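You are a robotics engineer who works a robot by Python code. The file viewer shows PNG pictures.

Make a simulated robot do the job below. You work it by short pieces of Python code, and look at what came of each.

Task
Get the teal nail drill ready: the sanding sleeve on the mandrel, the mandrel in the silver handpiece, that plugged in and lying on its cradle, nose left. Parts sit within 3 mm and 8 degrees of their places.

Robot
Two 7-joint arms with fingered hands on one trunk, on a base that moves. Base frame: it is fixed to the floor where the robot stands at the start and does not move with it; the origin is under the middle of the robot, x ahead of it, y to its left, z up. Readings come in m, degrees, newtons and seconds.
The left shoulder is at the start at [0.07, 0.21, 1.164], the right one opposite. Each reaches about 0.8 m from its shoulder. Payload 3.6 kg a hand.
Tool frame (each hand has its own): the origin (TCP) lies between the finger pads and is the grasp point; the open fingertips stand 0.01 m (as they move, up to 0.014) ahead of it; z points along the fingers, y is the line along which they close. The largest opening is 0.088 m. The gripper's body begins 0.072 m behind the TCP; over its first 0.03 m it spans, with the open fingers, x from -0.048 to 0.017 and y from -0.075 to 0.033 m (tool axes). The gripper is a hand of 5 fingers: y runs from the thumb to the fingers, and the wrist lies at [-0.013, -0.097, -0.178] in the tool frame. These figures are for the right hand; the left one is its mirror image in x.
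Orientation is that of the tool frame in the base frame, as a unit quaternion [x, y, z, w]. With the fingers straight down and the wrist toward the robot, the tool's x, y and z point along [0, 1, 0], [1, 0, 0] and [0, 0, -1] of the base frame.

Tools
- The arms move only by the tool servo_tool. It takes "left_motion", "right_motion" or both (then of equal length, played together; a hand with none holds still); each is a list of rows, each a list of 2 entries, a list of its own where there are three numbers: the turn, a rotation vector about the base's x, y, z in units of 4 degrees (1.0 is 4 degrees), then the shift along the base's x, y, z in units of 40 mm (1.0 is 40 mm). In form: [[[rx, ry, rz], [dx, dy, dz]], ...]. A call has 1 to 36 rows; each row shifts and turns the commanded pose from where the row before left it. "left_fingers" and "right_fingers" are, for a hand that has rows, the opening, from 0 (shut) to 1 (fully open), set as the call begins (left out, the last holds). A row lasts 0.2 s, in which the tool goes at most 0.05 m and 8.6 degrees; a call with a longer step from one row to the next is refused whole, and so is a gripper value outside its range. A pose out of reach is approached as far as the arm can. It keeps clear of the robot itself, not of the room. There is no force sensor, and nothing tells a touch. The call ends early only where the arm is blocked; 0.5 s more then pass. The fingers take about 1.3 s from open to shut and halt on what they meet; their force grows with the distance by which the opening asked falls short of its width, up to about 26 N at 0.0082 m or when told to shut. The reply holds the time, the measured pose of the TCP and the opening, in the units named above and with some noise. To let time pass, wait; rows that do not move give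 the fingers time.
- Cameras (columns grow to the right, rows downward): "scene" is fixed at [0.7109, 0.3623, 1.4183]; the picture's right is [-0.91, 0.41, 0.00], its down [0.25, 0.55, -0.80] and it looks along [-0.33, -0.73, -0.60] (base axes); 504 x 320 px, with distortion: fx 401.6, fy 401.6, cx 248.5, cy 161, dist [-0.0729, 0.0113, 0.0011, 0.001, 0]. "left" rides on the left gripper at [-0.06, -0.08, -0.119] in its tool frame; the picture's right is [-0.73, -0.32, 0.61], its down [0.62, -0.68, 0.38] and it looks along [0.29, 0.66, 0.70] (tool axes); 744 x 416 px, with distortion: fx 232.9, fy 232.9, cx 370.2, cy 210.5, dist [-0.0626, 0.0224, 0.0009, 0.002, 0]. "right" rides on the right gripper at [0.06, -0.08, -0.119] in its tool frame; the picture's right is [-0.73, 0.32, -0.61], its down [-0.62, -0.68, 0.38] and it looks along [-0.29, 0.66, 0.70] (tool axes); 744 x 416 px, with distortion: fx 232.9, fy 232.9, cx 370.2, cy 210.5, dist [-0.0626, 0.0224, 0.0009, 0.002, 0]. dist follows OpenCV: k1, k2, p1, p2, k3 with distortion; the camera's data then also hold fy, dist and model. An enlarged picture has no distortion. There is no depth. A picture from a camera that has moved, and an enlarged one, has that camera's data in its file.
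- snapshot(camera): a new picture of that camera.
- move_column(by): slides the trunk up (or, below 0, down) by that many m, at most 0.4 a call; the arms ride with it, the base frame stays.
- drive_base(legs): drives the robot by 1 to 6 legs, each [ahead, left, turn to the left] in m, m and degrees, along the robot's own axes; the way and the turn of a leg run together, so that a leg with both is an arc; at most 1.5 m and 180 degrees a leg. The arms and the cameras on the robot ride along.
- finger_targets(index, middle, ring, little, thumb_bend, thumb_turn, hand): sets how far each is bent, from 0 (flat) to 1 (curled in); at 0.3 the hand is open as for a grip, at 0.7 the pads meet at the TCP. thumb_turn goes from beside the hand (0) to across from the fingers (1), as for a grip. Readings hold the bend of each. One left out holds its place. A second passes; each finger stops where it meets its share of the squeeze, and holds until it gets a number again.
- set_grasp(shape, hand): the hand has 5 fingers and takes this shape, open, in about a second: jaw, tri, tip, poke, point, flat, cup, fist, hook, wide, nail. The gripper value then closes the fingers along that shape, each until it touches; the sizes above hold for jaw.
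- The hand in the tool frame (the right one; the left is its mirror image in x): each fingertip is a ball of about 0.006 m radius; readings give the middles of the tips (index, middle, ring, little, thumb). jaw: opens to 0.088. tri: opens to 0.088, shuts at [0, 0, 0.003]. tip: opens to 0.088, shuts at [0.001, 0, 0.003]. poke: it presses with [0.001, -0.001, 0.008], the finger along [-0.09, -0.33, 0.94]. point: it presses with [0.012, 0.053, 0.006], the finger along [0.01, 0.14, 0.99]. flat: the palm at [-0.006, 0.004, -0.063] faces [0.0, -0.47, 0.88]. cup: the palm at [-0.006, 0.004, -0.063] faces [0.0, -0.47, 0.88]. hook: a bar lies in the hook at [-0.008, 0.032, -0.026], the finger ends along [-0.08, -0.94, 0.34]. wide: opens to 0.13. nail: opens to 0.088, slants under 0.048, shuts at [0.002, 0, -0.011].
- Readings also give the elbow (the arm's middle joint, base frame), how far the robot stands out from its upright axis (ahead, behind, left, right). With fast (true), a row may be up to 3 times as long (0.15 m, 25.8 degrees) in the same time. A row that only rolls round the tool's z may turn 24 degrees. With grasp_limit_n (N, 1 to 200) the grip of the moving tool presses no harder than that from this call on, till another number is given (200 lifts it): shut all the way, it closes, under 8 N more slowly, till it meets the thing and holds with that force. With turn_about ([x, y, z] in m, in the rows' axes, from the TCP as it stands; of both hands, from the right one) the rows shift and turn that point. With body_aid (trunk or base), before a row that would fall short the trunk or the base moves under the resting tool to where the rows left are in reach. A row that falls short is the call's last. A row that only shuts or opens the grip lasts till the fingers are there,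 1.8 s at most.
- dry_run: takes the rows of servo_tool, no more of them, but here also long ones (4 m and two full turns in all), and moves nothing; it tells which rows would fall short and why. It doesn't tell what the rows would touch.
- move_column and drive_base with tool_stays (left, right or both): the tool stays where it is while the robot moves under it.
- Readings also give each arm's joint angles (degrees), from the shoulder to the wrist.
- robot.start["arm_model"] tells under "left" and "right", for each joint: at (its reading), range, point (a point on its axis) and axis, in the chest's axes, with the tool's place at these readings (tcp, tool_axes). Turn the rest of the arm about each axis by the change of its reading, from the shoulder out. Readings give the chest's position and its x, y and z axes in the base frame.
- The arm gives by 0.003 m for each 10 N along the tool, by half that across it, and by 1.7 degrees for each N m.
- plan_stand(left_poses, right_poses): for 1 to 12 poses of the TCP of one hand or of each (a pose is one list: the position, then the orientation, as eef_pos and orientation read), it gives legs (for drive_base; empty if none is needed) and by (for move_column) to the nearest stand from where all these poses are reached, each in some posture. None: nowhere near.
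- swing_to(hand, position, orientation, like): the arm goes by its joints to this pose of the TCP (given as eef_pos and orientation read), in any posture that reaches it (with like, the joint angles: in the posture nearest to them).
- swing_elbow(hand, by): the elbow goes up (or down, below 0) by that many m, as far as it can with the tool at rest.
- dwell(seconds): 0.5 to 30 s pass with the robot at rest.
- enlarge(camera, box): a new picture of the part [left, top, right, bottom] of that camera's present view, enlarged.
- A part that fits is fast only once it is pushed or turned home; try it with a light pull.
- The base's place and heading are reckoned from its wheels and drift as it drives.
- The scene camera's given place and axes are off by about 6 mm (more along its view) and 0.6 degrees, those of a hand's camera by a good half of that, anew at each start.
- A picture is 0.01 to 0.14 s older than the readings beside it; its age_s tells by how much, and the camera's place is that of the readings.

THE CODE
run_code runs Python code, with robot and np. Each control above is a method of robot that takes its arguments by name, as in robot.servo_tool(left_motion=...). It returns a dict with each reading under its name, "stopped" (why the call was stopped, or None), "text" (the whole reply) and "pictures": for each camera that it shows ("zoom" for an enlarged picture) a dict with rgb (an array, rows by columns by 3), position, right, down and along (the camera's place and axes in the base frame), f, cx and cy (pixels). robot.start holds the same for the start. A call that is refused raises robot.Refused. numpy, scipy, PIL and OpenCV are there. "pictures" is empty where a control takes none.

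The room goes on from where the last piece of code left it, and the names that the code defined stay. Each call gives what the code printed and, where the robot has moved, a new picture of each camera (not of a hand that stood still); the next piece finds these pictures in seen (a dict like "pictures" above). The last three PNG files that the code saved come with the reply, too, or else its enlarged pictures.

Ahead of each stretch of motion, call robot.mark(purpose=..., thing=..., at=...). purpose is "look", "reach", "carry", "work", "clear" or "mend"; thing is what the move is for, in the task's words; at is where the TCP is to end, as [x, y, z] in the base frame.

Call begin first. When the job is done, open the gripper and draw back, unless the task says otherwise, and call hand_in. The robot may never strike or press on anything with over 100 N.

Request:
begin()

```text
The code runs in /workdir/runs/start0.
time: 0.0
left_eef_pos: [0.565, -0.0359, 1.1307]
left_orientation: [0.707, 0.707, 0.0, -0.001]
left_finger_gap: 0.0877
left_shape: jaw
left_bend: [0.3, 0.3, 0.3, 0.3, 0.3, 0.97]
left_fingertips: [[-0.0046, 0.0491, 0.0013], [0.0097, 0.0504, 0.0032], [0.023, 0.05, 0.0005], [0.0368, 0.0479, -0.0155], [-0.0001, -0.0496, 0.0017]]
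left_joint angles: [114.5, 12.2, -95.6, 85.2, 78.3, -80.9, 74.5]
left_elbow: [0.3515, 0.2462, 1.2888]
right_eef_pos: [0.4171, -0.3435, 1.0504]
right_orientation: [0.707, 0.707, 0.0, -0.001]
right_finger_gap: 0.0875
right_shape: jaw
right_bend: [0.3, 0.3, 0.3, 0.3, 0.3, 0.97]
right_fingertips: [[0.0044, 0.0488, 0.002], [-0.0089, 0.0497, 0.0038], [-0.023, 0.05, 0.0002], [-0.0353, 0.0486, -0.0164], [0.0001, -0.0494, 0.001]]
right_joint angles: [15.8, 113.5, -13.4, 132.8, 82.2, -48.9, 47.4]
right_elbow: [0.0656, -0.495, 1.2843]
trunk travel left (down, up): [-0.7, 0.24]
robot x, y, heading: [0.0062, -0.0003, 0.0]
stands out: [0.628, 0.267, 0.307, 0.573]
chest position: [0.0023, -0.0016, 1.1642]
chest axes: [[1.0, 0.0, -0.0024], [0.0, 1.0, 0.0014], [0.0024, -0.0014, 1.0]]
at 0 s; pictures: scene, right, left
```

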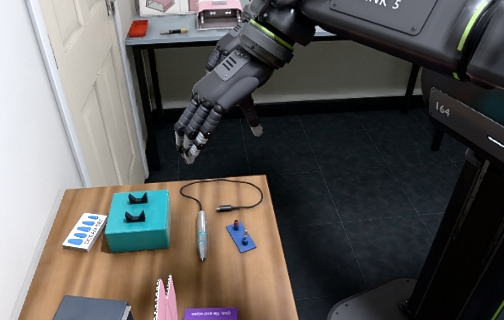

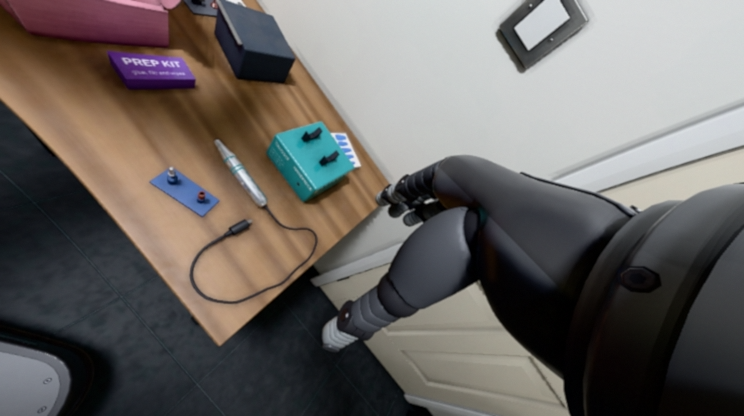

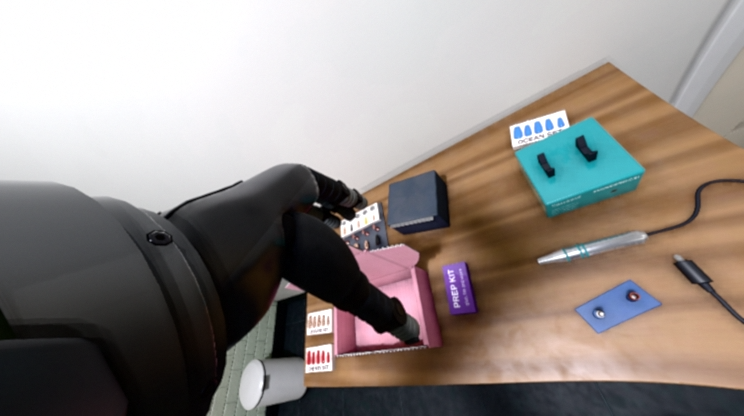

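```python
import numpy as np, cv2, json
from PIL import Image
print(robot.start.keys())
for k,v in robot.start['pictures'].items():
    print(k, {a:b for a,b in v.items() if a!='rgb'})
print(robot.start['arm_model'])
r=robot.enlarge(camera='scene', box=[160,165,290,275])
Image.fromarray(r['pictures']['zoom']['rgb']).save('a.png')
print({a:b for a,b in r['pictures']['zoom'].items() if a!='rgb'}, r['pictures']['zoom']['rgb'].shape)
r=robot.enlarge(camera='left', box=[530,210,744,350])
Image.fromarray(r['pictures']['zoom']['rgb']).save('b.png')
r=robot.enlarge(camera='right', box=[140,110,370,260])
Image.fromarray(r['pictures']['zoom']['rgb']).save('c.png')
```

```text
dict_keys(['stopped', 'text', 'time', 'left_eef_pos', 'left_orientation', 'left_finger_gap', 'left_shape', 'left_bend', 'left_fingertips', 'left_joint angles', 'left_elbow', 'right_eef_pos', 'right_orientation', 'right_finger_gap', 'right_shape', 'right_bend', 'right_fingertips', 'right_joint angles', 'right_elbow', 'trunk travel left (down, up)', 'robot x, y, heading', 'stands out', 'chest position', 'chest axes', 'pictures', 'arm_model'])
scene {'position': array([0.7109, 0.3623, 1.4183]), 'right': array([-0.9104,  0.4137,  0.    ]), 'down': array([ 0.2481,  0.546 , -0.8002]), 'along': array([-0.3311, -0.7285, -0.5997]), 'f': 401.6, 'cx': 248.5, 'cy': 161.0, 'fy': 401.6, 'dist': array([-0.0729,  0.0113,  0.0011,  0.001 ,  0.    ]), 'model': 'radial', 'age_s': 0.036}
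right {'position': array([ 0.3368, -0.2828,  1.1692]), 'right': array([ 0.3232, -0.7269,  0.6059]), 'down': array([-0.6812, -0.6232, -0.3843]), 'along': array([ 0.6569, -0.2885, -0.6966]), 'f': 232.9, 'cx': 370.2, 'cy': 210.5, 'fy': 232.9, 'dist': array([-0.0626,  0.0224,  0.0009,  0.002 ,  0.    ]), 'model': 'radial', 'age_s': 0.027}
left {'position': array([ 0.4834, -0.0959,  1.2504]), 'right': array([-0.3231, -0.7261, -0.6069]), 'down': array([-0.6816,  0.6234, -0.383 ]), 'along': array([ 0.6565,  0.2899, -0.6964]), 'f': 232.9, 'cx': 370.2, 'cy': 210.5, 'fy': 232.9, 'dist': array([-0.0626,  0.0224,  0.0009,  0.002 ,  0.    ]), 'model': 'radial', 'age_s': 0.04}
{'left': {'at': [114.52, 12.24, -95.57, 85.19, 78.33, -80.89, 74.5], 'range': [[-66.0, 170.0], [-23.0, 147.0], [-147.0, 147.0], [2.0, 144.0], [-164.0, 164.0], [-81.0, 81.0], [-172.0, 172.0]], 'point': [[0.0673, 0.144, 0.0001], [0.0673, 0.2119, 0.0], [0.149, 0.2315, 0.0375], [0.3465, 0.2488, 0.125], [0.4002, 0.1687, 0.1401], [0.4608, -0.0197, 0.1471], [0.494, -0.0198, 0.1033]], 'axis': [[0.0, -1.0, 0.0014], [-0.4172, 0.0013, 0.9088], [-0.8882, -0.2125, -0.4075], [0.3965, 0.0936, -0.9132], [-0.3059, 0.9514, -0.0353], [-0.7675, -0.2684, -0.5822], [-0.6047, 0.0015, 0.7965]], 'slides': [False, False, False, False, False, False, False], 'tcp': [0.5583, -0.0326, -0.0303], 'tool_axes': [[-0.0001, 1.0, -0.0019], [1.0, 0.0001, 0.0036], [0.0036, -0.0019, -1.0]]}, 'right': {'at': [15.77, 113.49, -13.42, 132.8, 82.21, -48.92, 47.38], 'range': [[-66.0, 170.0], [-23.0, 147.0], [-147.0, 147.0], [2.0, 144.0], [-164.0, 164.0], [-81.0, 81.0], [-172.0, 172.0]], 'point': [[0.0673, -0.1407, 0.0005], [0.0672, -0.2086, 0.0006], [0.0572, -0.293, 0.036], [0.0627, -0.4925, 0.1204], [0.1549, -0.4622, 0.1097], [0.314, -0.3523, 0.067], [0.3472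, -0.3524, 0.0232]], 'axis': [[0.0, -1.0, 0.0014], [-0.9617, -0.0004, -0.2741], [-0.1093, -0.9166, 0.3846], [-0.0213, 0.389, 0.921], [0.8034, 0.5549, -0.2158], [0.5867, -0.6759, 0.4461], [0.6046, -0.0009, -0.7965]], 'slides': [False, False, False, False, False, False, False], 'tcp': [0.4114, -0.3399, -0.1105], 'tool_axes': [[-0.0008, 1.0, -0.0018], [1.0, 0.0008, 0.0035], [0.0035, -0.0018, -1.0]]}}
{'position': array([0.7109, 0.3623, 1.4183]), 'right': array([-0.9104,  0.4137,  0.    ]), 'down': array([ 0.2481,  0.546 , -0.8002]), 'along': array([-0.3311, -0.7285, -0.5997]), 'f': 1154.3, 'cx': 320.4, 'cy': -11.6, 'age_s': 0.036} (319, 504, 3)
at 0 s; pictures: a.png, b.png, c.png
```

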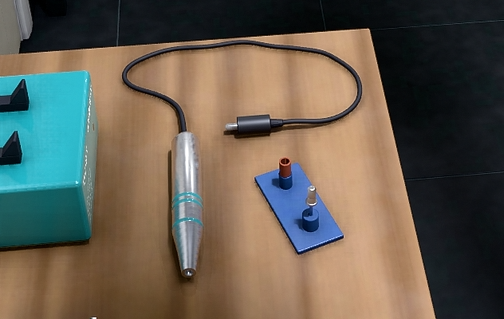

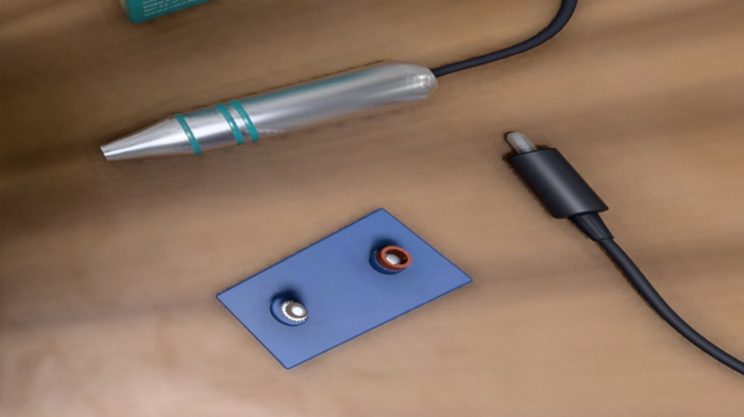

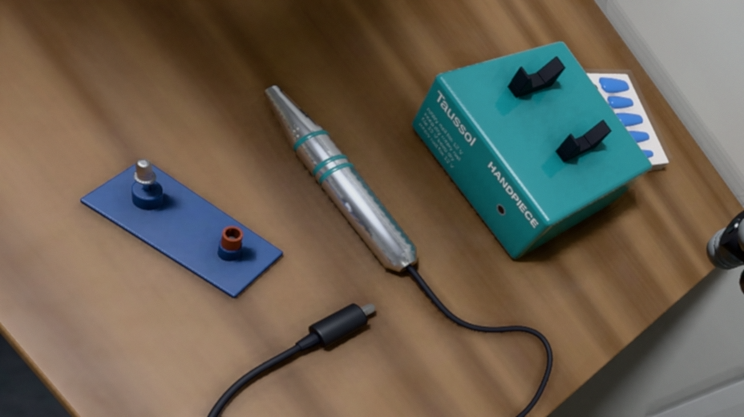

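```python
Z={}
def zoom(cam, box, name):
    r=robot.enlarge(camera=cam, box=list(box))
    p=r['pictures']['zoom']; Z[name]=p
    Image.fromarray(p['rgb']).save(name+'.png')
    return p
zoom('scene',[205,210,285,260],'s1')
zoom('right',[140,155,240,225],'r1')
zoom('left',[565,270,675,340],'l1')
for n in Z: print(n,{a:b for a,b in Z[n].items() if a!='rgb'}, Z[n]['rgb'].shape)
```

```text
s1 {'position': array([0.7109, 0.3623, 1.4183]), 'right': array([-0.9104,  0.4137,  0.    ]), 'down': array([ 0.2481,  0.546 , -0.8002]), 'along': array([-0.3311, -0.7285, -0.5997]), 'f': 2518.4, 'cx': 274.2, 'cy': -306.1, 'age_s': 0.036} (319, 504, 3)
r1 {'position': array([ 0.3368, -0.2828,  1.1692]), 'right': array([ 0.3232, -0.7269,  0.6059]), 'down': array([-0.6812, -0.6232, -0.3843]), 'along': array([ 0.6569, -0.2885, -0.6966]), 'f': 1322.8, 'cx': 1437.4, 'cy': 332.1, 'age_s': 0.027} (417, 744, 3)
l1 {'position': array([ 0.4834, -0.0959,  1.2504]), 'right': array([-0.3231, -0.7261, -0.6069]), 'down': array([-0.6816,  0.6234, -0.383 ]), 'along': array([ 0.6565,  0.2899, -0.6964]), 'f': 1327.5, 'cx': -1095.7, 'cy': -348.4, 'age_s': 0.04} (417, 744, 3)
at 0 s; pictures: s1.png, r1.png, l1.png
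```

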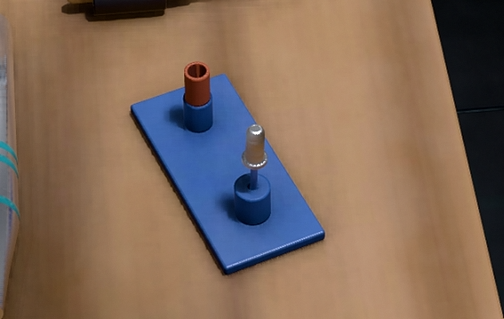

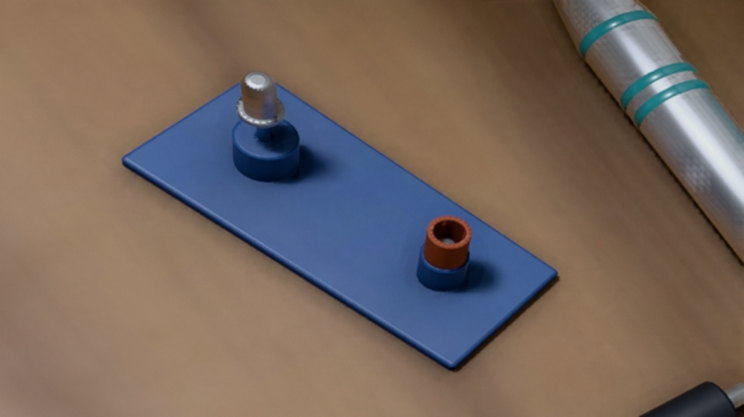

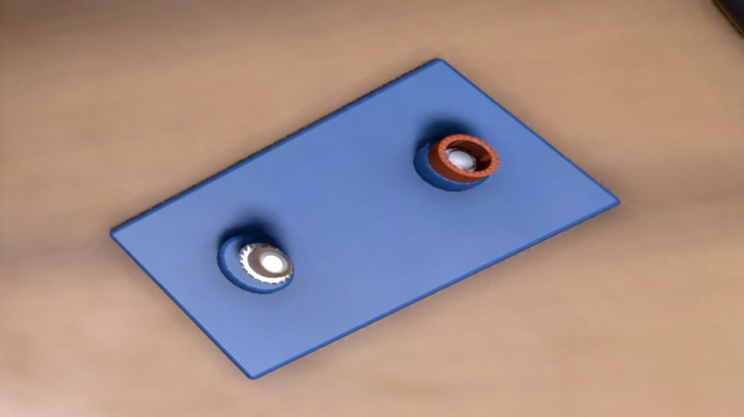

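```python
def ray(p,u,v):
    if 'dist' in p:
        K=np.array([[p['f'],0,p['cx']],[0,p.get('fy',p['f']),p['cy']],[0,0,1.]])
        x,y=cv2.undistortPoints(np.array([[[u,v]]],float),K,np.array(p['dist'])).ravel()
    else:
        x,y=(u-p['cx'])/p['f'],(v-p['cy'])/p['f']
    d=np.array(p['along'])+x*np.array(p['right'])+y*np.array(p['down'])
    return np.array(p['position']),d/np.linalg.norm(d)
def proj(p,P):
    q=np.array(P)-p['position']
    x,y=q@p['right']/(q@p['along']),q@p['down']/(q@p['along'])
    if 'dist' in p:
        k1,k2,p1,p2,k3=p['dist']; r2=x*x+y*y; c=1+k1*r2+k2*r2*r2+k3*r2**3
        x,y=x*c+2*p1*x*y+p2*(r2+2*x*x), y*c+p1*(r2+2*y*y)+2*p2*x*y
    return np.array([p['cx']+p['f']*x,p['cy']+p['f']*y])
def tri(obs,show=True):
    A=np.zeros((3,3));b=np.zeros(3);R_=[]
    for n,u,v in obs:
        o,d=ray(Z[n] if isinstance(n,str) else n,u,v);M=np.eye(3)-np.outer(d,d);A+=M;b+=M@o;R_.append((o,M))
    P=np.linalg.solve(A,b)
    if show: print(np.round(P,4),'res mm',[round(1000*np.linalg.norm(M@(P-o)),1) for o,M in R_])
    return P
def onz(n,u,v,z):
    o,d=ray(Z[n] if isinstance(n,str) else n,u,v);return o+d*(z-o[2])/d[2]
print('sleeve top');tri([('s1',197,70),('r1',449,232),('l1',468,156)])
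print('mandrel top');tri([('s1',256,129),('r1',257,80),('l1',273,263)])
print('corners')
tri([('s1',131,106),('r1',558,272),('l1',439,58)])
tri([('s1',225,74),('r1',454,365),('l1',620,202)])
tri([('s1',325,233),('r1',122,159),('l1',252,378)])
tri([('s1',225,269),('l1',110,233)])
zoom('scene',[95,180,190,260],'s2')
zoom('right',[260,115,365,205],'r2')
zoom('left',[505,110,655,225],'l2')
```

```text
sleeve top
[ 0.4869 -0.1882  0.8156] res mm [np.float64(2.1), np.float64(2.7), np.float64(1.3)]
mandrel top
[ 0.485  -0.1441  0.8297] res mm [np.float64(2.1), np.float64(2.9), np.float64(1.1)]
corners
[ 0.5049 -0.2053  0.7902] res mm [np.float64(1.8), np.float64(2.4), np.float64(1.2)]
[ 0.4699 -0.2059  0.7905] res mm [np.float64(1.6), np.float64(2.2), np.float64(1.3)]
[ 0.4685 -0.1276  0.7904] res mm [np.float64(1.7), np.float64(3.1), np.float64(1.5)]
[ 0.5048 -0.1275  0.7916] res mm [np.float64(0.6), np.float64(0.6)]
at 0 s; pictures: s2.png, r2.png, l2.png
```

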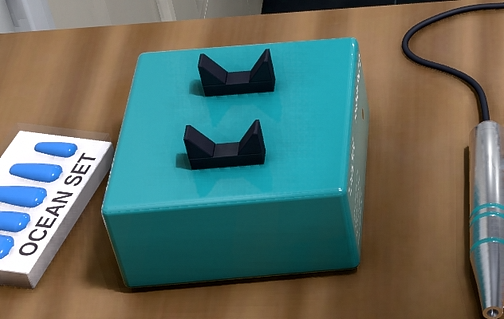

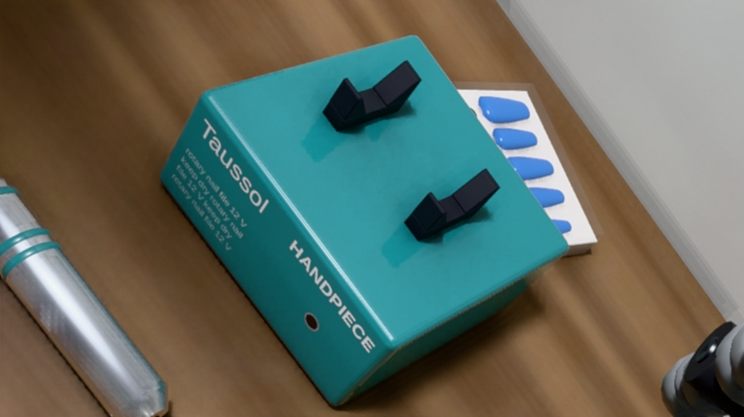

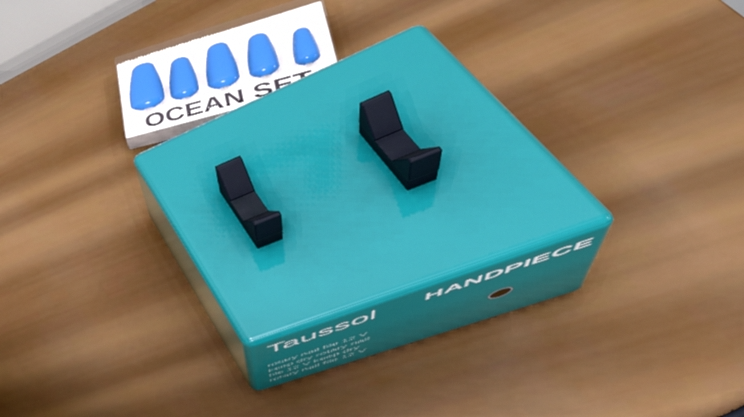

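```python
print('box top corners')
tri([('s2',353,195),('r2',207,92),('l2',250,343)])
tri([('s2',356,40),('r2',390,349),('l2',612,218)])
tri([('s2',139,54),('r2',567,246),('l2',420,26)])
tri([('s2',103,210),('r2',415,36),('l2',136,156)])
print('box bottom');tri([('s2',358,268),('r2',161,180),('l2',256,390)])
tri([('r2',336,407),('l2',582,288)])
print('socket');tri([('r2',312,322),('l2',500,293)])
print('cradle mid');tri([('s2',226,150),('r2',371,101),('l2',247,207)])
tri([('s2',238,77),('r2',451,209),('l2',395,145)])
zoom('scene',[175,195,255,270],'s3')
zoom('right',[195,125,295,245],'r3')
zoom('left',[530,215,730,300],'l3')
```

```text
box top corners
[ 0.631  -0.1968  0.8472] res mm [np.float64(1.6), np.float64(1.2), np.float64(0.7)]
[ 0.5969 -0.3079  0.8445] res mm [np.float64(2.1), np.float64(1.7), np.float64(1.2)]
[ 0.7072 -0.3427  0.8461] res mm [np.float64(3.1), np.float64(0.7), np.float64(2.4)]
[ 0.742  -0.2328  0.8475] res mm [np.float64(2.6), np.float64(1.1), np.float64(1.9)]
box bottom
[ 0.6323 -0.1978  0.79  ] res mm [np.float64(1.9), np.float64(1.3), np.float64(0.6)]
[ 0.5973 -0.3083  0.7868] res mm [np.float64(0.6), np.float64(0.6)]
socket
[ 0.6046 -0.279   0.8137] res mm [np.float64(0.1), np.float64(0.1)]
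cradle mid
[ 0.6801 -0.2398  0.8561] res mm [np.float64(2.2), np.float64(0.2), np.float64(2.2)]
[ 0.6636 -0.2911  0.8561] res mm [np.float64(2.1), np.float64(0.6), np.float64(2.3)]
at 0 s; pictures: s3.png, r3.png, l3.png
```

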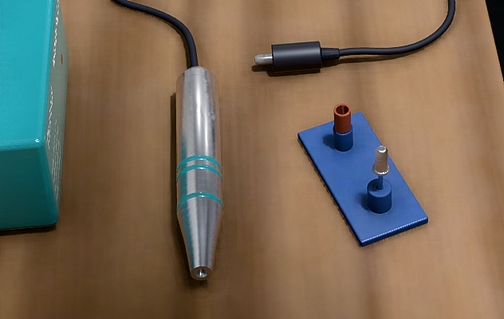

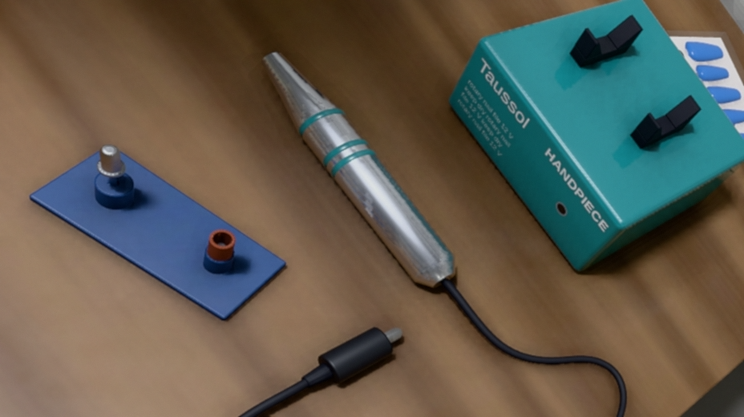

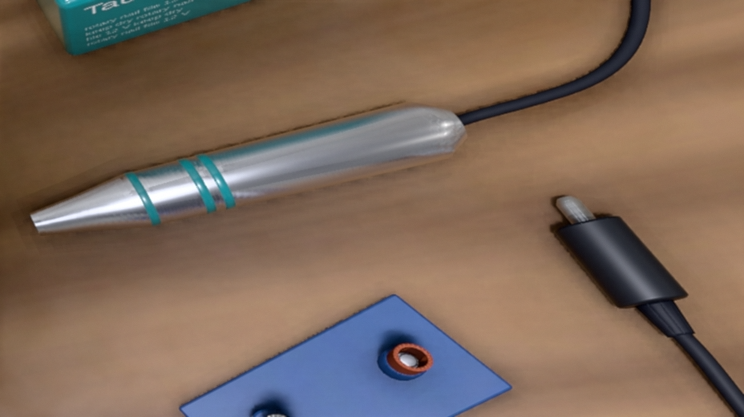

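```python
print('nose');tri([('s3',201,273),('r3',270,57),('l3',35,222)])
print('tail');tri([('s3',194,68),('r3',444,281),('l3',462,120)])
print('plug tip');tri([('s3',254,59),('r3',402,332),('l3',565,198)])
print('plug body front');tri([('s3',272,58),('r3',383,339),('l3',588,224)])
print('plug body back');tri([('s3',321,55),('r3',328,368),('l3',652,298)])
print('plug relief back');tri([('s3',339,53),('r3',305,382),('l3',680,333)])
zoom('scene',[185,240,225,268],'s4')
zoom('scene',[208,195,252,222],'s5')
zoom('right',[280,160,320,195],'r4')
```

```text
nose
[ 0.58   -0.1347  0.7992] res mm [np.float64(2.3), np.float64(3.2), np.float64(1.2)]
tail
[ 0.5392 -0.2607  0.8   ] res mm [np.float64(3.4), np.float64(3.2), np.float64(1.0)]
plug tip
[ 0.5073 -0.2612  0.7938] res mm [np.float64(2.3), np.float64(2.0), np.float64(1.6)]
plug body front
[ 0.4987 -0.2575  0.7948] res mm [np.float64(1.9), np.float64(1.8), np.float64(1.1)]
plug body back
[ 0.4746 -0.2496  0.7946] res mm [np.float64(1.3), np.float64(2.5), np.float64(1.9)]
plug relief back
[ 0.4649 -0.2468  0.7942] res mm [np.float64(1.9), np.float64(2.7), np.float64(1.9)]
at 0 s; pictures: s4.png, s5.png, r4.png
```

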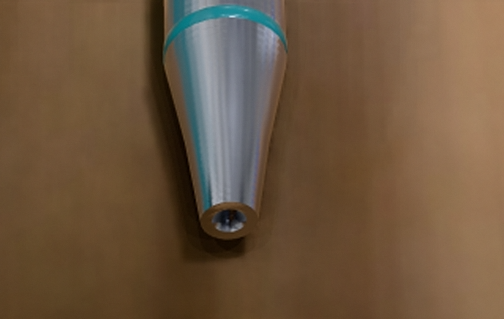

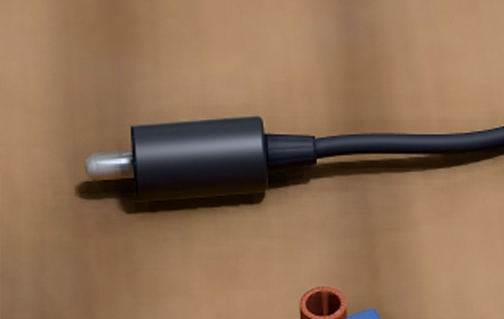

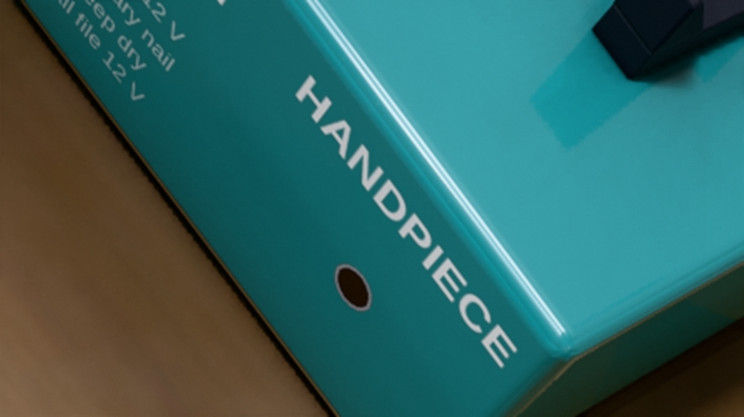

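```python
zoom('scene',[160,95,280,170],'s6')
zoom('right',[300,160,460,370],'r5')
zoom('scene',[50,165,310,320],'s7')
```

```text
at 0 s; pictures: s6.png, r5.png, s7.png
```

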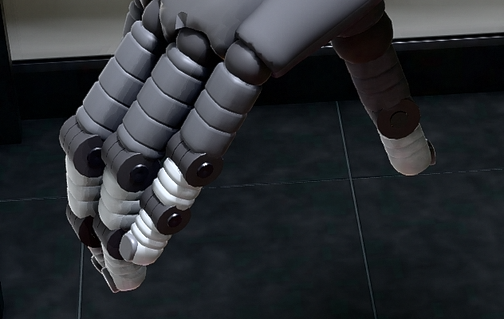

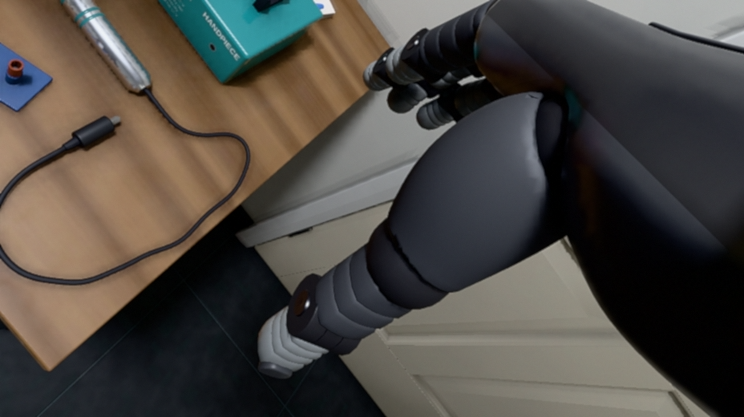

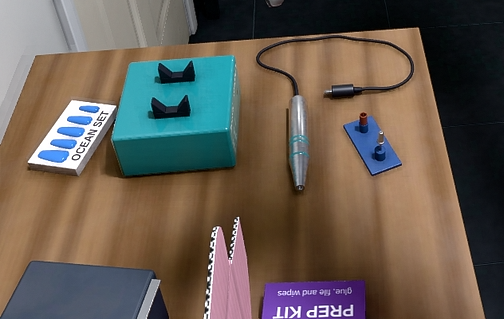

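```python
from scipy.spatial.transform import Rotation as Rot, Slerp
from scipy.optimize import least_squares
np.set_printoptions(precision=4,suppress=True,linewidth=160)
OBS0={
'sleeve':[('s1',197,70),('r1',449,232),('l1',468,156)],
'mandrel':[('s1',256,129),('r1',257,80),('l1',273,263)],
'c1':[('s1',131,106),('r1',558,272),('l1',439,58)],
'c2':[('s1',225,74),('r1',454,365),('l1',620,202)],
'c3':[('s1',325,233),('r1',122,159),('l1',252,378)],
'c4':[('s1',225,269),('l1',110,233)],
'b1':[('s2',353,195),('r2',207,92),('l2',250,343)],
'b2':[('s2',356,40),('r2',390,349),('l2',612,218)],
'b3':[('s2',139,54),('r2',567,246),('l2',420,26)],
'b4':[('s2',103,210),('r2',415,36),('l2',136,156)],
'b5':[('s2',358,268),('r2',161,180),('l2',256,390)],
'socket':[('r2',312,322),('l2',500,293)],
'cr1':[('s2',226,150),('r2',371,101),('l2',247,207)],
'cr2':[('s2',238,77),('r2',451,209),('l2',395,145)],
'nose':[('s3',201,273),('r3',270,57),('l3',35,222)],
'tail':[('s3',194,68),('r3',444,281),('l3',462,120)],
'ptip':[('s3',254,59),('r3',402,332),('l3',565,198)],
'pfront':[('s3',272,58),('r3',383,339),('l3',588,224)],
'pback':[('s3',321,55),('r3',328,368),('l3',652,298)],
'prel':[('s3',339,53),('r3',305,382),('l3',680,333)],
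}
def pert(p,d):
    q=dict(p);R_=Rot.from_rotvec(d[3:6]).as_matrix()
    q['position']=p['position']+d[:3]
    for k in('right','down','along'):q[k]=R_@p[k]
    return q
names=list(OBS0);P0=np.array([tri(OBS0[n],False) for n in names])
def res(x):
    D={'s':x[0:6],'r':x[6:12],'l':x[12:18]};P=x[18:].reshape(-1,3);r=[]
    for i,n in enumerate(names):
        for c,u,v in OBS0[n]:
            r+=list((proj(pert(Z[c],D[c[0]]),P[i])-[u,v])/1.5)
    r+=list(D['s'][:3]/0.005)+list(D['s'][3:]/np.radians(.5))
    for c in 'rl': r+=list(D[c][:3]/0.0025)+list(D[c][3:]/np.radians(.3))
    return np.array(r)
s=least_squares(res,np.r_[np.zeros(18),P0.ravel()],loss='soft_l1')
print(s.cost,s.x[:18].reshape(3,6))
W={n:s.x[18:].reshape(-1,3)[i] for i,n in enumerate(names)}
for n in W:print(n,W[n])
D0=s.x[:18].reshape(3,6)
# cable trace on table from scene
pts=[(298,95),(295,82),(283,72),(265,65),(258,57),(265,49),(285,43),(330,37),(355,38),(385,45),(405,55),(412,68),(405,81),(385,88),(362,90)]
C=np.array([onz(pert(Z['s7'],D0[0]),u,v,0.790) for u,v in pts]);print(C,np.linalg.norm(np.diff(C,axis=0),axis=1).sum())
for nm,(u,v) in dict(tablecorner=(420,28),tablecorner2=(35,55),tableedge=(486,318),prep1=(265,283),prep2=(364,281)).items(): print(nm,onz(pert(Z['s7'],D0[0]),u,v,0.787 if 'table' in nm else 0.81))
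```

```text
28.51111538992863 [[-0.001   0.0012 -0.0002  0.0031  0.0007  0.0011]
 [ 0.0025  0.     -0.0038 -0.0044  0.002  -0.0027]
 [-0.0019 -0.0003  0.0041  0.0009 -0.     -0.0002]]
sleeve [ 0.4863 -0.1894  0.8114]
mandrel [ 0.4842 -0.1451  0.8255]
c1 [ 0.5044 -0.2067  0.7859]
c2 [ 0.4691 -0.2073  0.7865]
c3 [ 0.4677 -0.1284  0.786 ]
c4 [ 0.5029 -0.1279  0.786 ]
b1 [ 0.6319 -0.1991  0.8439]
b2 [ 0.5967 -0.3099  0.8408]
b3 [ 0.7076 -0.3451  0.8423]
b4 [ 0.7432 -0.2348  0.843 ]
b5 [ 0.6328 -0.1994  0.7851]
socket [ 0.6041 -0.2812  0.8123]
cr1 [ 0.6808 -0.2418  0.8518]
cr2 [ 0.6641 -0.2931  0.852 ]
nose [ 0.5801 -0.1358  0.7944]
tail [ 0.5386 -0.2626  0.7961]
ptip [ 0.5066 -0.2627  0.7898]
pfront [ 0.4978 -0.2593  0.7911]
pback [ 0.4739 -0.2512  0.7909]
prel [ 0.4641 -0.2483  0.7903]
[[ 0.5361 -0.2705  0.79  ]
 [ 0.5321 -0.2933  0.79  ]
 [ 0.5397 -0.3162  0.79  ]
 [ 0.5559 -0.3376  0.79  ]
 [ 0.5595 -0.3557  0.79  ]
 [ 0.547  -0.3669  0.79  ]
 [ 0.5201 -0.3677  0.79  ]
 [ 0.4632 -0.3553  0.79  ]
 [ 0.4345 -0.3401  0.79  ]
 [ 0.4049 -0.3115  0.79  ]
 [ 0.3899 -0.2834  0.79  ]
 [ 0.3925 -0.2579  0.79  ]
 [ 0.4104 -0.2404  0.79  ]
 [ 0.4375 -0.2392  0.79  ]
 [ 0.4638 -0.2473  0.79  ]] 0.4053121846364723
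tablecorner [ 0.347  -0.3273  0.787 ]
tablecorner2 [ 0.8141 -0.4783  0.787 ]
tableedge [0.4757 0.064  0.787 ]
prep1 [ 0.6469 -0.0352  0.81  ]
prep2 [ 0.5657 -0.0007  0.81  ]
at 0 s; pictures: none, as the robot has not moved
```

```python
AM=robot.start['arm_model']
def fk(hand,q,allpts=False):
    m=AM[hand];T=np.eye(4);pts=[]
    for i in range(7):
        a=np.array(m['axis'][i]);a/=np.linalg.norm(a);p=np.array(m['point'][i])
        pts.append(T[:3,:3]@p+T[:3,3])
        R_=Rot.from_rotvec(a*np.radians(q[i]-m['at'][i])).as_matrix()
        Ti=np.eye(4);Ti[:3,:3]=R_;Ti[:3,3]=p-R_@p;T=T@Ti
    P=T[:3,:3]@np.array(m['tcp'])+T[:3,3];R_=T[:3,:3]@np.array(m['tool_axes']).T
    return (P,R_,pts) if allpts else (P,R_)
def ik(hand,P,R_,chest,q0=None):
    m=AM[hand];lo,hi=np.array(m['range']).T;mid=(lo+hi)/2;half=(hi-lo)/2
    if q0 is None:q0=np.array(m['at'])
    def f(q):
        p,r=fk(hand,q)
        return np.r_[(p+chest-P)*1000,Rot.from_matrix(r@R_.T).as_rotvec()*200,((q-mid)/half)**3*0.5]
    s=least_squares(f,np.clip(q0,lo+.1,hi-.1),bounds=(lo,hi))
    return s.x,np.linalg.norm(s.fun[:6]),fk(hand,s.x,True)[2][3]+chest
RH=np.array([[0,1,0],[1,0,0],[0,0,-1.]]).T
def Rz(a):return Rot.from_euler('z',a,degrees=True).as_matrix()
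def Rax(ax,a):return Rot.from_rotvec(np.array(ax)/np.linalg.norm(ax)*np.radians(a)).as_matrix()
th=-17.7
e1=Rz(th)@[1,0,0];e2=Rz(th)@[0,1,0];ez=np.array([0,0,1.])
Rplug=lambda t:Rax(e2,-t)@Rz(th-90)@RH
print(Rplug(35))
cands={'L sleeve -30':('left',W['sleeve'],Rz(-30)@RH),'L sleeve -45':('left',W['sleeve'],Rz(-45)@RH),
'L ins':('left',np.array([0.52,-0.2,1.01]),Rz(-40)@RH),
'L plug':('left',np.array([0.486,-0.255,0.79]),Rplug(35)),'L sock':('left',W['socket']-0.013*e1,Rplug(35)),
'R hp':('right',np.array([0.555,-0.212,0.795]),Rz(th)@RH),
'R up':('right',np.array([0.52,-0.2,0.91]),Rax(e1,90)@Rz(th)@RH),
'R wait':('right',np.array([0.52,-0.40,0.91]),Rax(e1,90)@Rz(th)@RH),
'R cradle':('right',np.array([0.672,-0.267,0.865]),Rz(th)@RH)}
for ch in ([0.002,0,1.164],[0.002,-0.15,1.164],[0.002,-0.12,1.10]):
    print('chest',ch)
    for n,(h,P,R_) in cands.items():
        q,e,el=ik(h,P,R_,np.array(ch));print('  ',n,np.round(q),round(e,2),el)
def pose(P,R_):return list(map(float,P))+list(map(float,Rot.from_matrix(R_).as_quat()))
print(robot.plan_stand(left_poses=[pose(P,R_) for h,P,R_ in cands.values() if h=='left'],right_poses=[pose(P,R_) for h,P,R_ in cands.values() if h=='right'])['text'])
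```

```text
[[ 0.7804 -0.304   0.5464]
 [-0.249  -0.9527 -0.1744]
 [ 0.5736 -0.     -0.8192]]
chest [0.002, 0, 1.164]
   L sleeve -30 [ 69.  -6. -98.  74.  37. -60.  66.] 0.0 [0.3497 0.1495 1.0526]
   L sleeve -45 [ 66.  -3. -93.  74.  42. -53.  44.] 0.0 [0.3469 0.1652 1.0388]
   L ins [100.  -6. -99.  74.  76. -56.  48.] 0.0 [0.3672 0.1503 1.2131]
   L plug [ 54. -10. -84.  61.  53. -34. -48.] 0.0 [0.3128 0.1292 0.9943]
   L sock [ 65. -23. -90.  26. 100. -26. -88.] 26.51 [0.316  0.0651 1.0522]
   R hp [  72.   45. -101.   99.   33.  -64.   92.] 0.0 [ 0.2921 -0.4066  1.0863]
   R up [ 24.  64. -59. 101.  60.  24.  88.] 0.0 [ 0.1482 -0.4733  1.0279]
   R wait [ 35.  73. -71.  70.  33.  52. 130.] 0.0 [ 0.1451 -0.4932  1.074 ]
   R cradle [ 78.  39. -93.  70.  51. -56.  64.] 0.0 [ 0.3215 -0.3773  1.1107]
chest [0.002, -0.15, 1.164]
   L sleeve -30 [  71.   21. -100.  100.   35.  -58.   67.] 0.0 [0.3484 0.1462 1.0645]
   L sleeve -45 [ 66.  24. -92.  99.  42. -52.  42.] 0.0 [0.3347 0.1606 1.0426]
   L ins [ 103.   21. -101.  100.   74.  -54.   47.] 0.0 [0.3594 0.1465 1.2239]
   L plug [ 49.  18. -78.  90.  54. -39. -52.] 0.0 [0.3003 0.1269 0.9707]
   L sock [ 59.   4. -76.  58.  81. -38. -80.] 0.0 [0.3382 0.055  1.0136]
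   R hp [ 19. -12. -17.  90. -27. -81.  33.] 0.0 [ 0.1924 -0.2844  0.892 ]
   R up [  5.  27. -28. 106.  50.  -8.  66.] 0.0 [ 0.1195 -0.4847  0.888 ]
   R wait [ 29.  69. -65.  96.  53.  31. 101.] 0.0 [ 0.1456 -0.6358  1.0537]
   R cradle [-66. 147.  40.  97.  55. -35. 105.] 108.61 [ 0.3225 -0.5099  1.2538]
chest [0.002, -0.12, 1.1]
   L sleeve -30 [  86.   16. -107.  102.   46.  -58.   74.] 0.0 [0.3712 0.1476 1.0737]
   L sleeve -45 [ 80.  20. -98. 101.  51. -53.  49.] 0.0 [0.3624 0.1683 1.0435]
   L ins [ 112.   15. -101.   94.   86.  -55.   44.] 0.0 [0.3532 0.146  1.2069]
   L plug [ 60.  15. -83.  93.  55. -42. -40.] 0.0 [0.3349 0.1424 0.9522]
   L sock [ 67.   2. -79.  61.  81. -40. -69.] 0.0 [0.3558 0.074  0.9881]
   R hp [  96.   24. -122.   99.   51.  -67.  110.] 0.0 [ 0.36   -0.4294  1.1169]
   R up [  4.  28. -19. 116.  48. -19.  73.] 0.0 [ 0.1188 -0.4667  0.8296]
   R wait [ 36.  78. -67. 102.  52.  29. 109.] 0.0 [ 0.1304 -0.6238  1.0368]
   R cradle [-66. 147.  46.  93.  64. -42.  93.] 64.94 [ 0.3228 -0.478   1.1923]
legs: [[0.15, -0.075, 0.0]]
by: 0.0
at 0 s; pictures: scene
```

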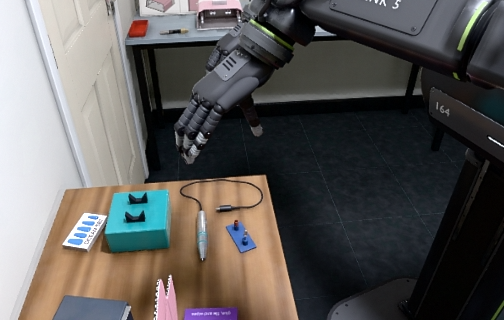

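```python
Q0={'left':np.array([70,10,-95,90,45,-55,50.]),'right':np.array([60,45,-90,100,40,-55,70.])}
def evalstand(x,y,hd,z=1.164):
    print('stand',x,y,hd,z)
    for n,(h,P,R_) in cands.items():
        Pl=Rz(-hd)@(P-[x,y,0]);q,e,el=ik(h,Pl,Rz(-hd)@R_,np.array([0,0,z]),Q0[h]);print('  ',n,np.round(q),round(e,2),el)
evalstand(0.02,-0.08,-18)
evalstand(0.03,-0.04,-18)
evalstand(0.03,-0.13,-10)
for uv in [(329,312),(345,298),(375,286),(412,278)]:
    print([onz(robot.start['pictures']['scene'],*uv,z) for z in (0.1,0.2,0.3)])
```

```text
stand 0.02 -0.08 -18 1.164
   L sleeve -30 [  77.   30. -109.  111.   30.  -65.   89.] 0.0 [0.3377 0.3418 1.0934]
   L sleeve -45 [ 68.  36. -97. 110.  32. -58.  64.] 0.0 [0.3127 0.3665 1.0599]
   L ins [ 109.   33. -108.  112.   68.  -58.   67.] 0.0 [0.3267 0.3571 1.245 ]
   L plug [ 44.  28. -74. 101.  33. -42. -28.] 0.0 [0.2699 0.3325 0.9657]
   L sock [ 54.  21. -72.  77.  58. -37. -51.] 0.0 [0.3134 0.2972 0.9995]
   R hp [  77.    9. -109.   82.   39.  -65.   94.] 0.0 [ 0.3648 -0.2281  1.0869]
   R up [ 36.  34. -68.  95.  60.   8.  77.] 0.0 [ 0.2356 -0.3603  0.9558]
   R wait [ 57.  51. -91.  77.  34.  37. 125.] 0.0 [ 0.2488 -0.4288  1.0482]
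   R cradle [ 78.   0. -92.  47.  51. -57.  59.] 0.0 [ 0.3669 -0.1811  1.0981]
stand 0.03 -0.04 -18 1.164
   L sleeve -30 [  80.   21. -112.  106.   33.  -65.   94.] 0.0 [0.3567 0.2988 1.1037]
   L sleeve -45 [  71.   28. -100.  106.   33.  -59.   69.] 0.0 [0.335  0.3289 1.0662]
   L ins [ 110.   25. -109.  108.   69.  -58.   70.] 0.0 [0.342  0.3181 1.2545]
   L plug [ 46.  22. -77.  96.  31. -43. -24.] 0.0 [0.2861 0.298  0.9649]
   L sock [ 56.  15. -74.  72.  56. -37. -47.] 0.0 [0.3246 0.2631 1.0024]
   R hp [  76.   16. -108.   87.   37.  -64.   92.] 0.0 [ 0.3596 -0.2666  1.0861]
   R up [ 41.  41. -74.  96.  56.  14.  87.] 0.0 [ 0.2371 -0.3911  0.9834]
   R wait [ 58.  53. -91.  72.  29.  43. 130.] 0.0 [ 0.2428 -0.4361  1.0532]
   R cradle [ 78.   8. -93.  54.  52. -56.  59.] 0.0 [ 0.3685 -0.2201  1.1006]
stand 0.03 -0.13 -10 1.164
   L sleeve -30 [  74.   30. -106.  112.   29.  -64.   82.] 0.0 [0.3347 0.3408 1.0814]
   L sleeve -45 [ 66.  35. -95. 111.  33. -56.  57.] 0.0 [0.3116 0.3622 1.0516]
   L ins [ 108.   32. -106.  114.   69.  -57.   61.] 0.0 [0.3318 0.3505 1.2401]
   L plug [ 44.  28. -75. 102.  39. -41. -36.] 0.0 [0.2694 0.3289 0.963 ]
   L sock [ 55.  19. -74.  78.  63. -38. -57.] 0.0 [0.3165 0.2856 0.9985]
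   R hp [  83.   10. -117.   89.   42.  -68.  108.] 0.0 [ 0.3696 -0.238   1.1129]
   R up [ 13.  28. -41. 105.  55.  -6.  64.] 0.0 [ 0.1506 -0.3351  0.8962]
   R wait [ 43.  62. -78.  93.  44.  30. 109.] 0.0 [ 0.1882 -0.4656  1.0451]
   R cradle [  83.   10. -103.   64.   53.  -61.   77.] 0.0 [ 0.3714 -0.2338  1.1217]
[array([ 0.0966, -0.275 ,  0.1   ]), array([ 0.1432, -0.2266,  0.2   ]), array([ 0.1898, -0.1783,  0.3   ])]
[array([ 0.0084, -0.2997,  0.1   ]), array([ 0.0616, -0.2495,  0.2   ]), array([ 0.1149, -0.1993,  0.3   ])]
[array([-0.1298, -0.2947,  0.1   ]), array([-0.0661, -0.2449,  0.2   ]), array([-0.0023, -0.195 ,  0.3   ])]
[array([-0.2888, -0.2613,  0.1   ]), array([-0.2129, -0.214 ,  0.2   ]), array([-0.1371, -0.1667,  0.3   ])]
at 0 s; pictures: none, as the robot has not moved
```

```python
robot.mark(purpose='reach',thing='sanding sleeve',at=[0.486,-0.189,0.81])
r=robot.drive_base(legs=[[0.035,-0.058,-18]])
print(r['text'])
r=robot.set_grasp(shape='tip',hand='left')
print(r['text'])
```

```text
time: 1.9
left_eef_pos: [0.5484, -0.2718, 1.1296]
left_orientation: [0.81, 0.587, 0.0, -0.003]
left_finger_gap: 0.0877
left_shape: jaw
left_bend: [0.3, 0.3, 0.3, 0.3, 0.3, 0.97]
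left_fingertips: [[-0.0046, 0.0491, 0.0013], [0.0097, 0.0504, 0.0032], [0.023, 0.05, 0.0005], [0.0368, 0.0479, -0.0155], [-0.0001, -0.0496, 0.0017]]
left_joint angles: [114.5, 12.1, -95.5, 85.0, 78.4, -81.0, 74.4]
left_elbow: [0.433, 0.0637, 1.2875]
right_eef_pos: [0.3138, -0.5195, 1.0504]
right_orientation: [0.81, 0.587, 0.001, -0.003]
right_finger_gap: 0.0875
right_shape: jaw
right_bend: [0.3, 0.3, 0.3, 0.3, 0.3, 0.97]
right_fingertips: [[0.0044, 0.0488, 0.002], [-0.0089, 0.0497, 0.0038], [-0.023, 0.05, 0.0002], [-0.0353, 0.0486, -0.0164], [0.0001, -0.0494, 0.001]]
right_joint angles: [15.8, 113.4, -13.5, 132.7, 82.3, -48.9, 47.3]
right_elbow: [-0.0649, -0.5538, 1.2835]
trunk travel left (down, up): [-0.7, 0.24]
robot x, y, heading: [0.0293, -0.0646, -18.1]
stands out: [0.628, 0.267, 0.305, 0.574]
chest position: [0.0269, -0.0668, 1.1634]
chest axes: [[0.9504, -0.3111, -0.0027], [0.3111, 0.9504, 0.0024], [0.0018, -0.0031, 1.0]]
time: 2.8
left_eef_pos: [0.549, -0.2715, 1.1306]
left_orientation: [0.81, 0.587, 0.0, -0.001]
left_finger_gap: 0.0857
left_shape: tip
left_bend: [0.31, 0.9, 0.93, 0.93, 0.33, 0.97]
left_fingertips: [[0.0005, 0.0477, 0.002], [0.0074, -0.0033, -0.0368], [0.0221, -0.0061, -0.044], [0.03, -0.0062, -0.0485], [-0.0001, -0.0496, 0.0017]]
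left_joint angles: [114.5, 12.1, -95.5, 85.0, 78.4, -81.0, 74.4]
left_elbow: [0.433, 0.0637, 1.2875]
right_eef_pos: [0.3143, -0.517, 1.0501]
right_orientation: [0.81, 0.587, 0.0, -0.002]
right_finger_gap: 0.0875
right_shape: jaw
right_bend: [0.3, 0.3, 0.3, 0.3, 0.3, 0.97]
right_fingertips: [[0.0044, 0.0488, 0.002], [-0.0089, 0.0497, 0.0038], [-0.023, 0.05, 0.0002], [-0.0353, 0.0486, -0.0164], [0.0001, -0.0494, 0.001]]
right_joint angles: [15.8, 113.5, -13.4, 132.8, 82.3, -48.9, 47.3]
right_elbow: [-0.0649, -0.5538, 1.2835]
trunk travel left (down, up): [-0.7, 0.24]
robot x, y, heading: [0.0294, -0.0646, -18.1]
stands out: [0.619, 0.267, 0.307, 0.573]
chest position: [0.0273, -0.0638, 1.1636]
chest axes: [[0.9504, -0.3109, -0.0023], [0.3109, 0.9504, 0.0013], [0.0018, -0.002, 1.0]]
at 3 s; pictures: scene, right, left
```

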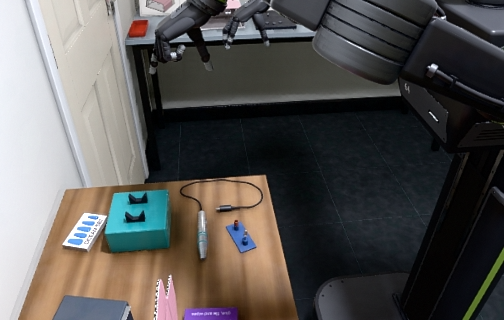

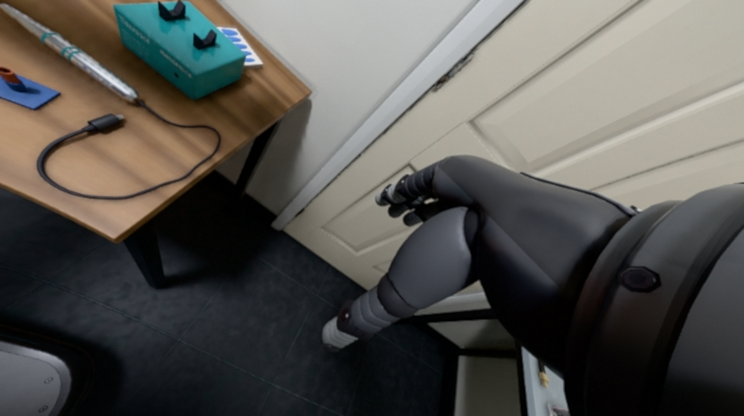

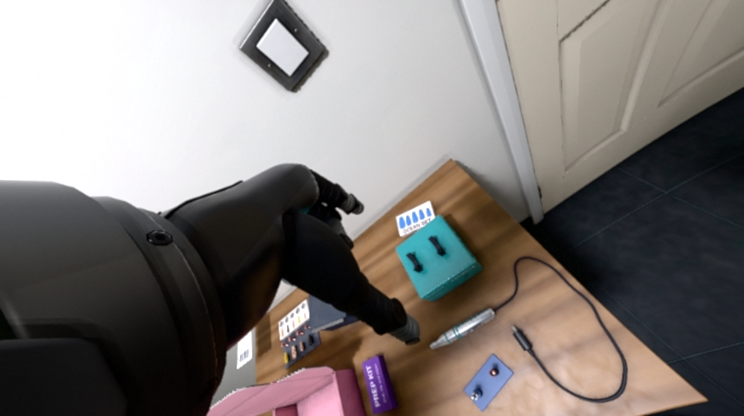

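```python
L=[];
for i in range(8):
    r=robot.snapshot(camera='left');p=r['pictures']['left']
    print(r.keys() if i==0 else '', r.get('left_eef_pos'), r.get('left_orientation'), p['position'],p['along'],p['age_s'])
```

```text
dict_keys(['stopped', 'text', 'taken', 'pictures']) None None [ 0.4552 -0.3047  1.2502] [ 0.7138  0.074  -0.6964] 0.033
 None None [ 0.4552 -0.3047  1.2502] [ 0.7138  0.074  -0.6964] 0.033
 None None [ 0.4552 -0.3047  1.2502] [ 0.7138  0.074  -0.6964] 0.033
 None None [ 0.4552 -0.3047  1.2502] [ 0.7138  0.074  -0.6964] 0.033
 None None [ 0.4552 -0.3047  1.2502] [ 0.7138  0.074  -0.6964] 0.033
 None None [ 0.4552 -0.3047  1.2502] [ 0.7138  0.074  -0.6964] 0.033
 None None [ 0.4552 -0.3047  1.2502] [ 0.7138  0.074  -0.6964] 0.033
 None None [ 0.4552 -0.3047  1.2502] [ 0.7138  0.074  -0.6964] 0.033
at 3 s; pictures: none, as the robot has not moved
```

```python
def camtool(p,pos,quat):
    R_=Rot.from_quat(quat).as_matrix()
    return R_.T@(p['position']-np.array(pos)), R_.T@np.array([p['right'],p['down'],p['along']]).T
S=robot.start
for h in('left','right'):
    t,R_=camtool(S['pictures'][h],S[h+'_eef_pos'],S[h+'_orientation']);print(h,t,R_.T.ravel())
print(camtool(seen['left'],[0.549,-0.2715,1.1306],[0.81,0.587,0,-0.001]))
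print(camtool(seen['right'],[0.3143,-0.517,1.0501],[0.81,0.587,0,-0.002]))
def zat(cam,P,half,name,asp=None):
    p=robot.snapshot(camera=cam)['pictures'][cam];u,v=proj(p,P);H,Wd=p['rgb'].shape[:2]
    hw=half;hh=half*H/Wd
    u=np.clip(u,hw,Wd-hw);v=np.clip(v,hh,H-hh)
    return zoom(cam,[int(round(u-hw)),int(round(v-hh)),int(round(u+hw)),int(round(v+hh))],name)
zat('left',(W['sleeve']+W['mandrel'])/2-[0,0,.02],62,'l4')
zat('left',W['socket']+[0.05,0,0.02],90,'l5')
zat('right',W['socket']+[0.0,0,0.02],100,'r6')
```

```text
left [-0.0598 -0.0818 -0.1197] [-0.727  -0.3222  0.6063  0.6229 -0.6811  0.3848  0.2889  0.6575  0.6959]
right [ 0.0609 -0.0805 -0.1186] [-0.726   0.3223 -0.6074 -0.6237 -0.6807  0.3844 -0.2895  0.6579  0.6953]
(array([-0.0606, -0.079 , -0.1195]), array([[-0.7257,  0.6231,  0.2917],
       [-0.322 , -0.6823,  0.6564],
       [ 0.6081,  0.3824,  0.6957]]))
(array([ 0.0599, -0.0801, -0.1191]), array([[-0.7258, -0.6245, -0.2884],
       [ 0.3232, -0.6798,  0.6583],
       [-0.6074,  0.3845,  0.6952]]))
at 3 s; pictures: l4.png, l5.png, r6.png
```

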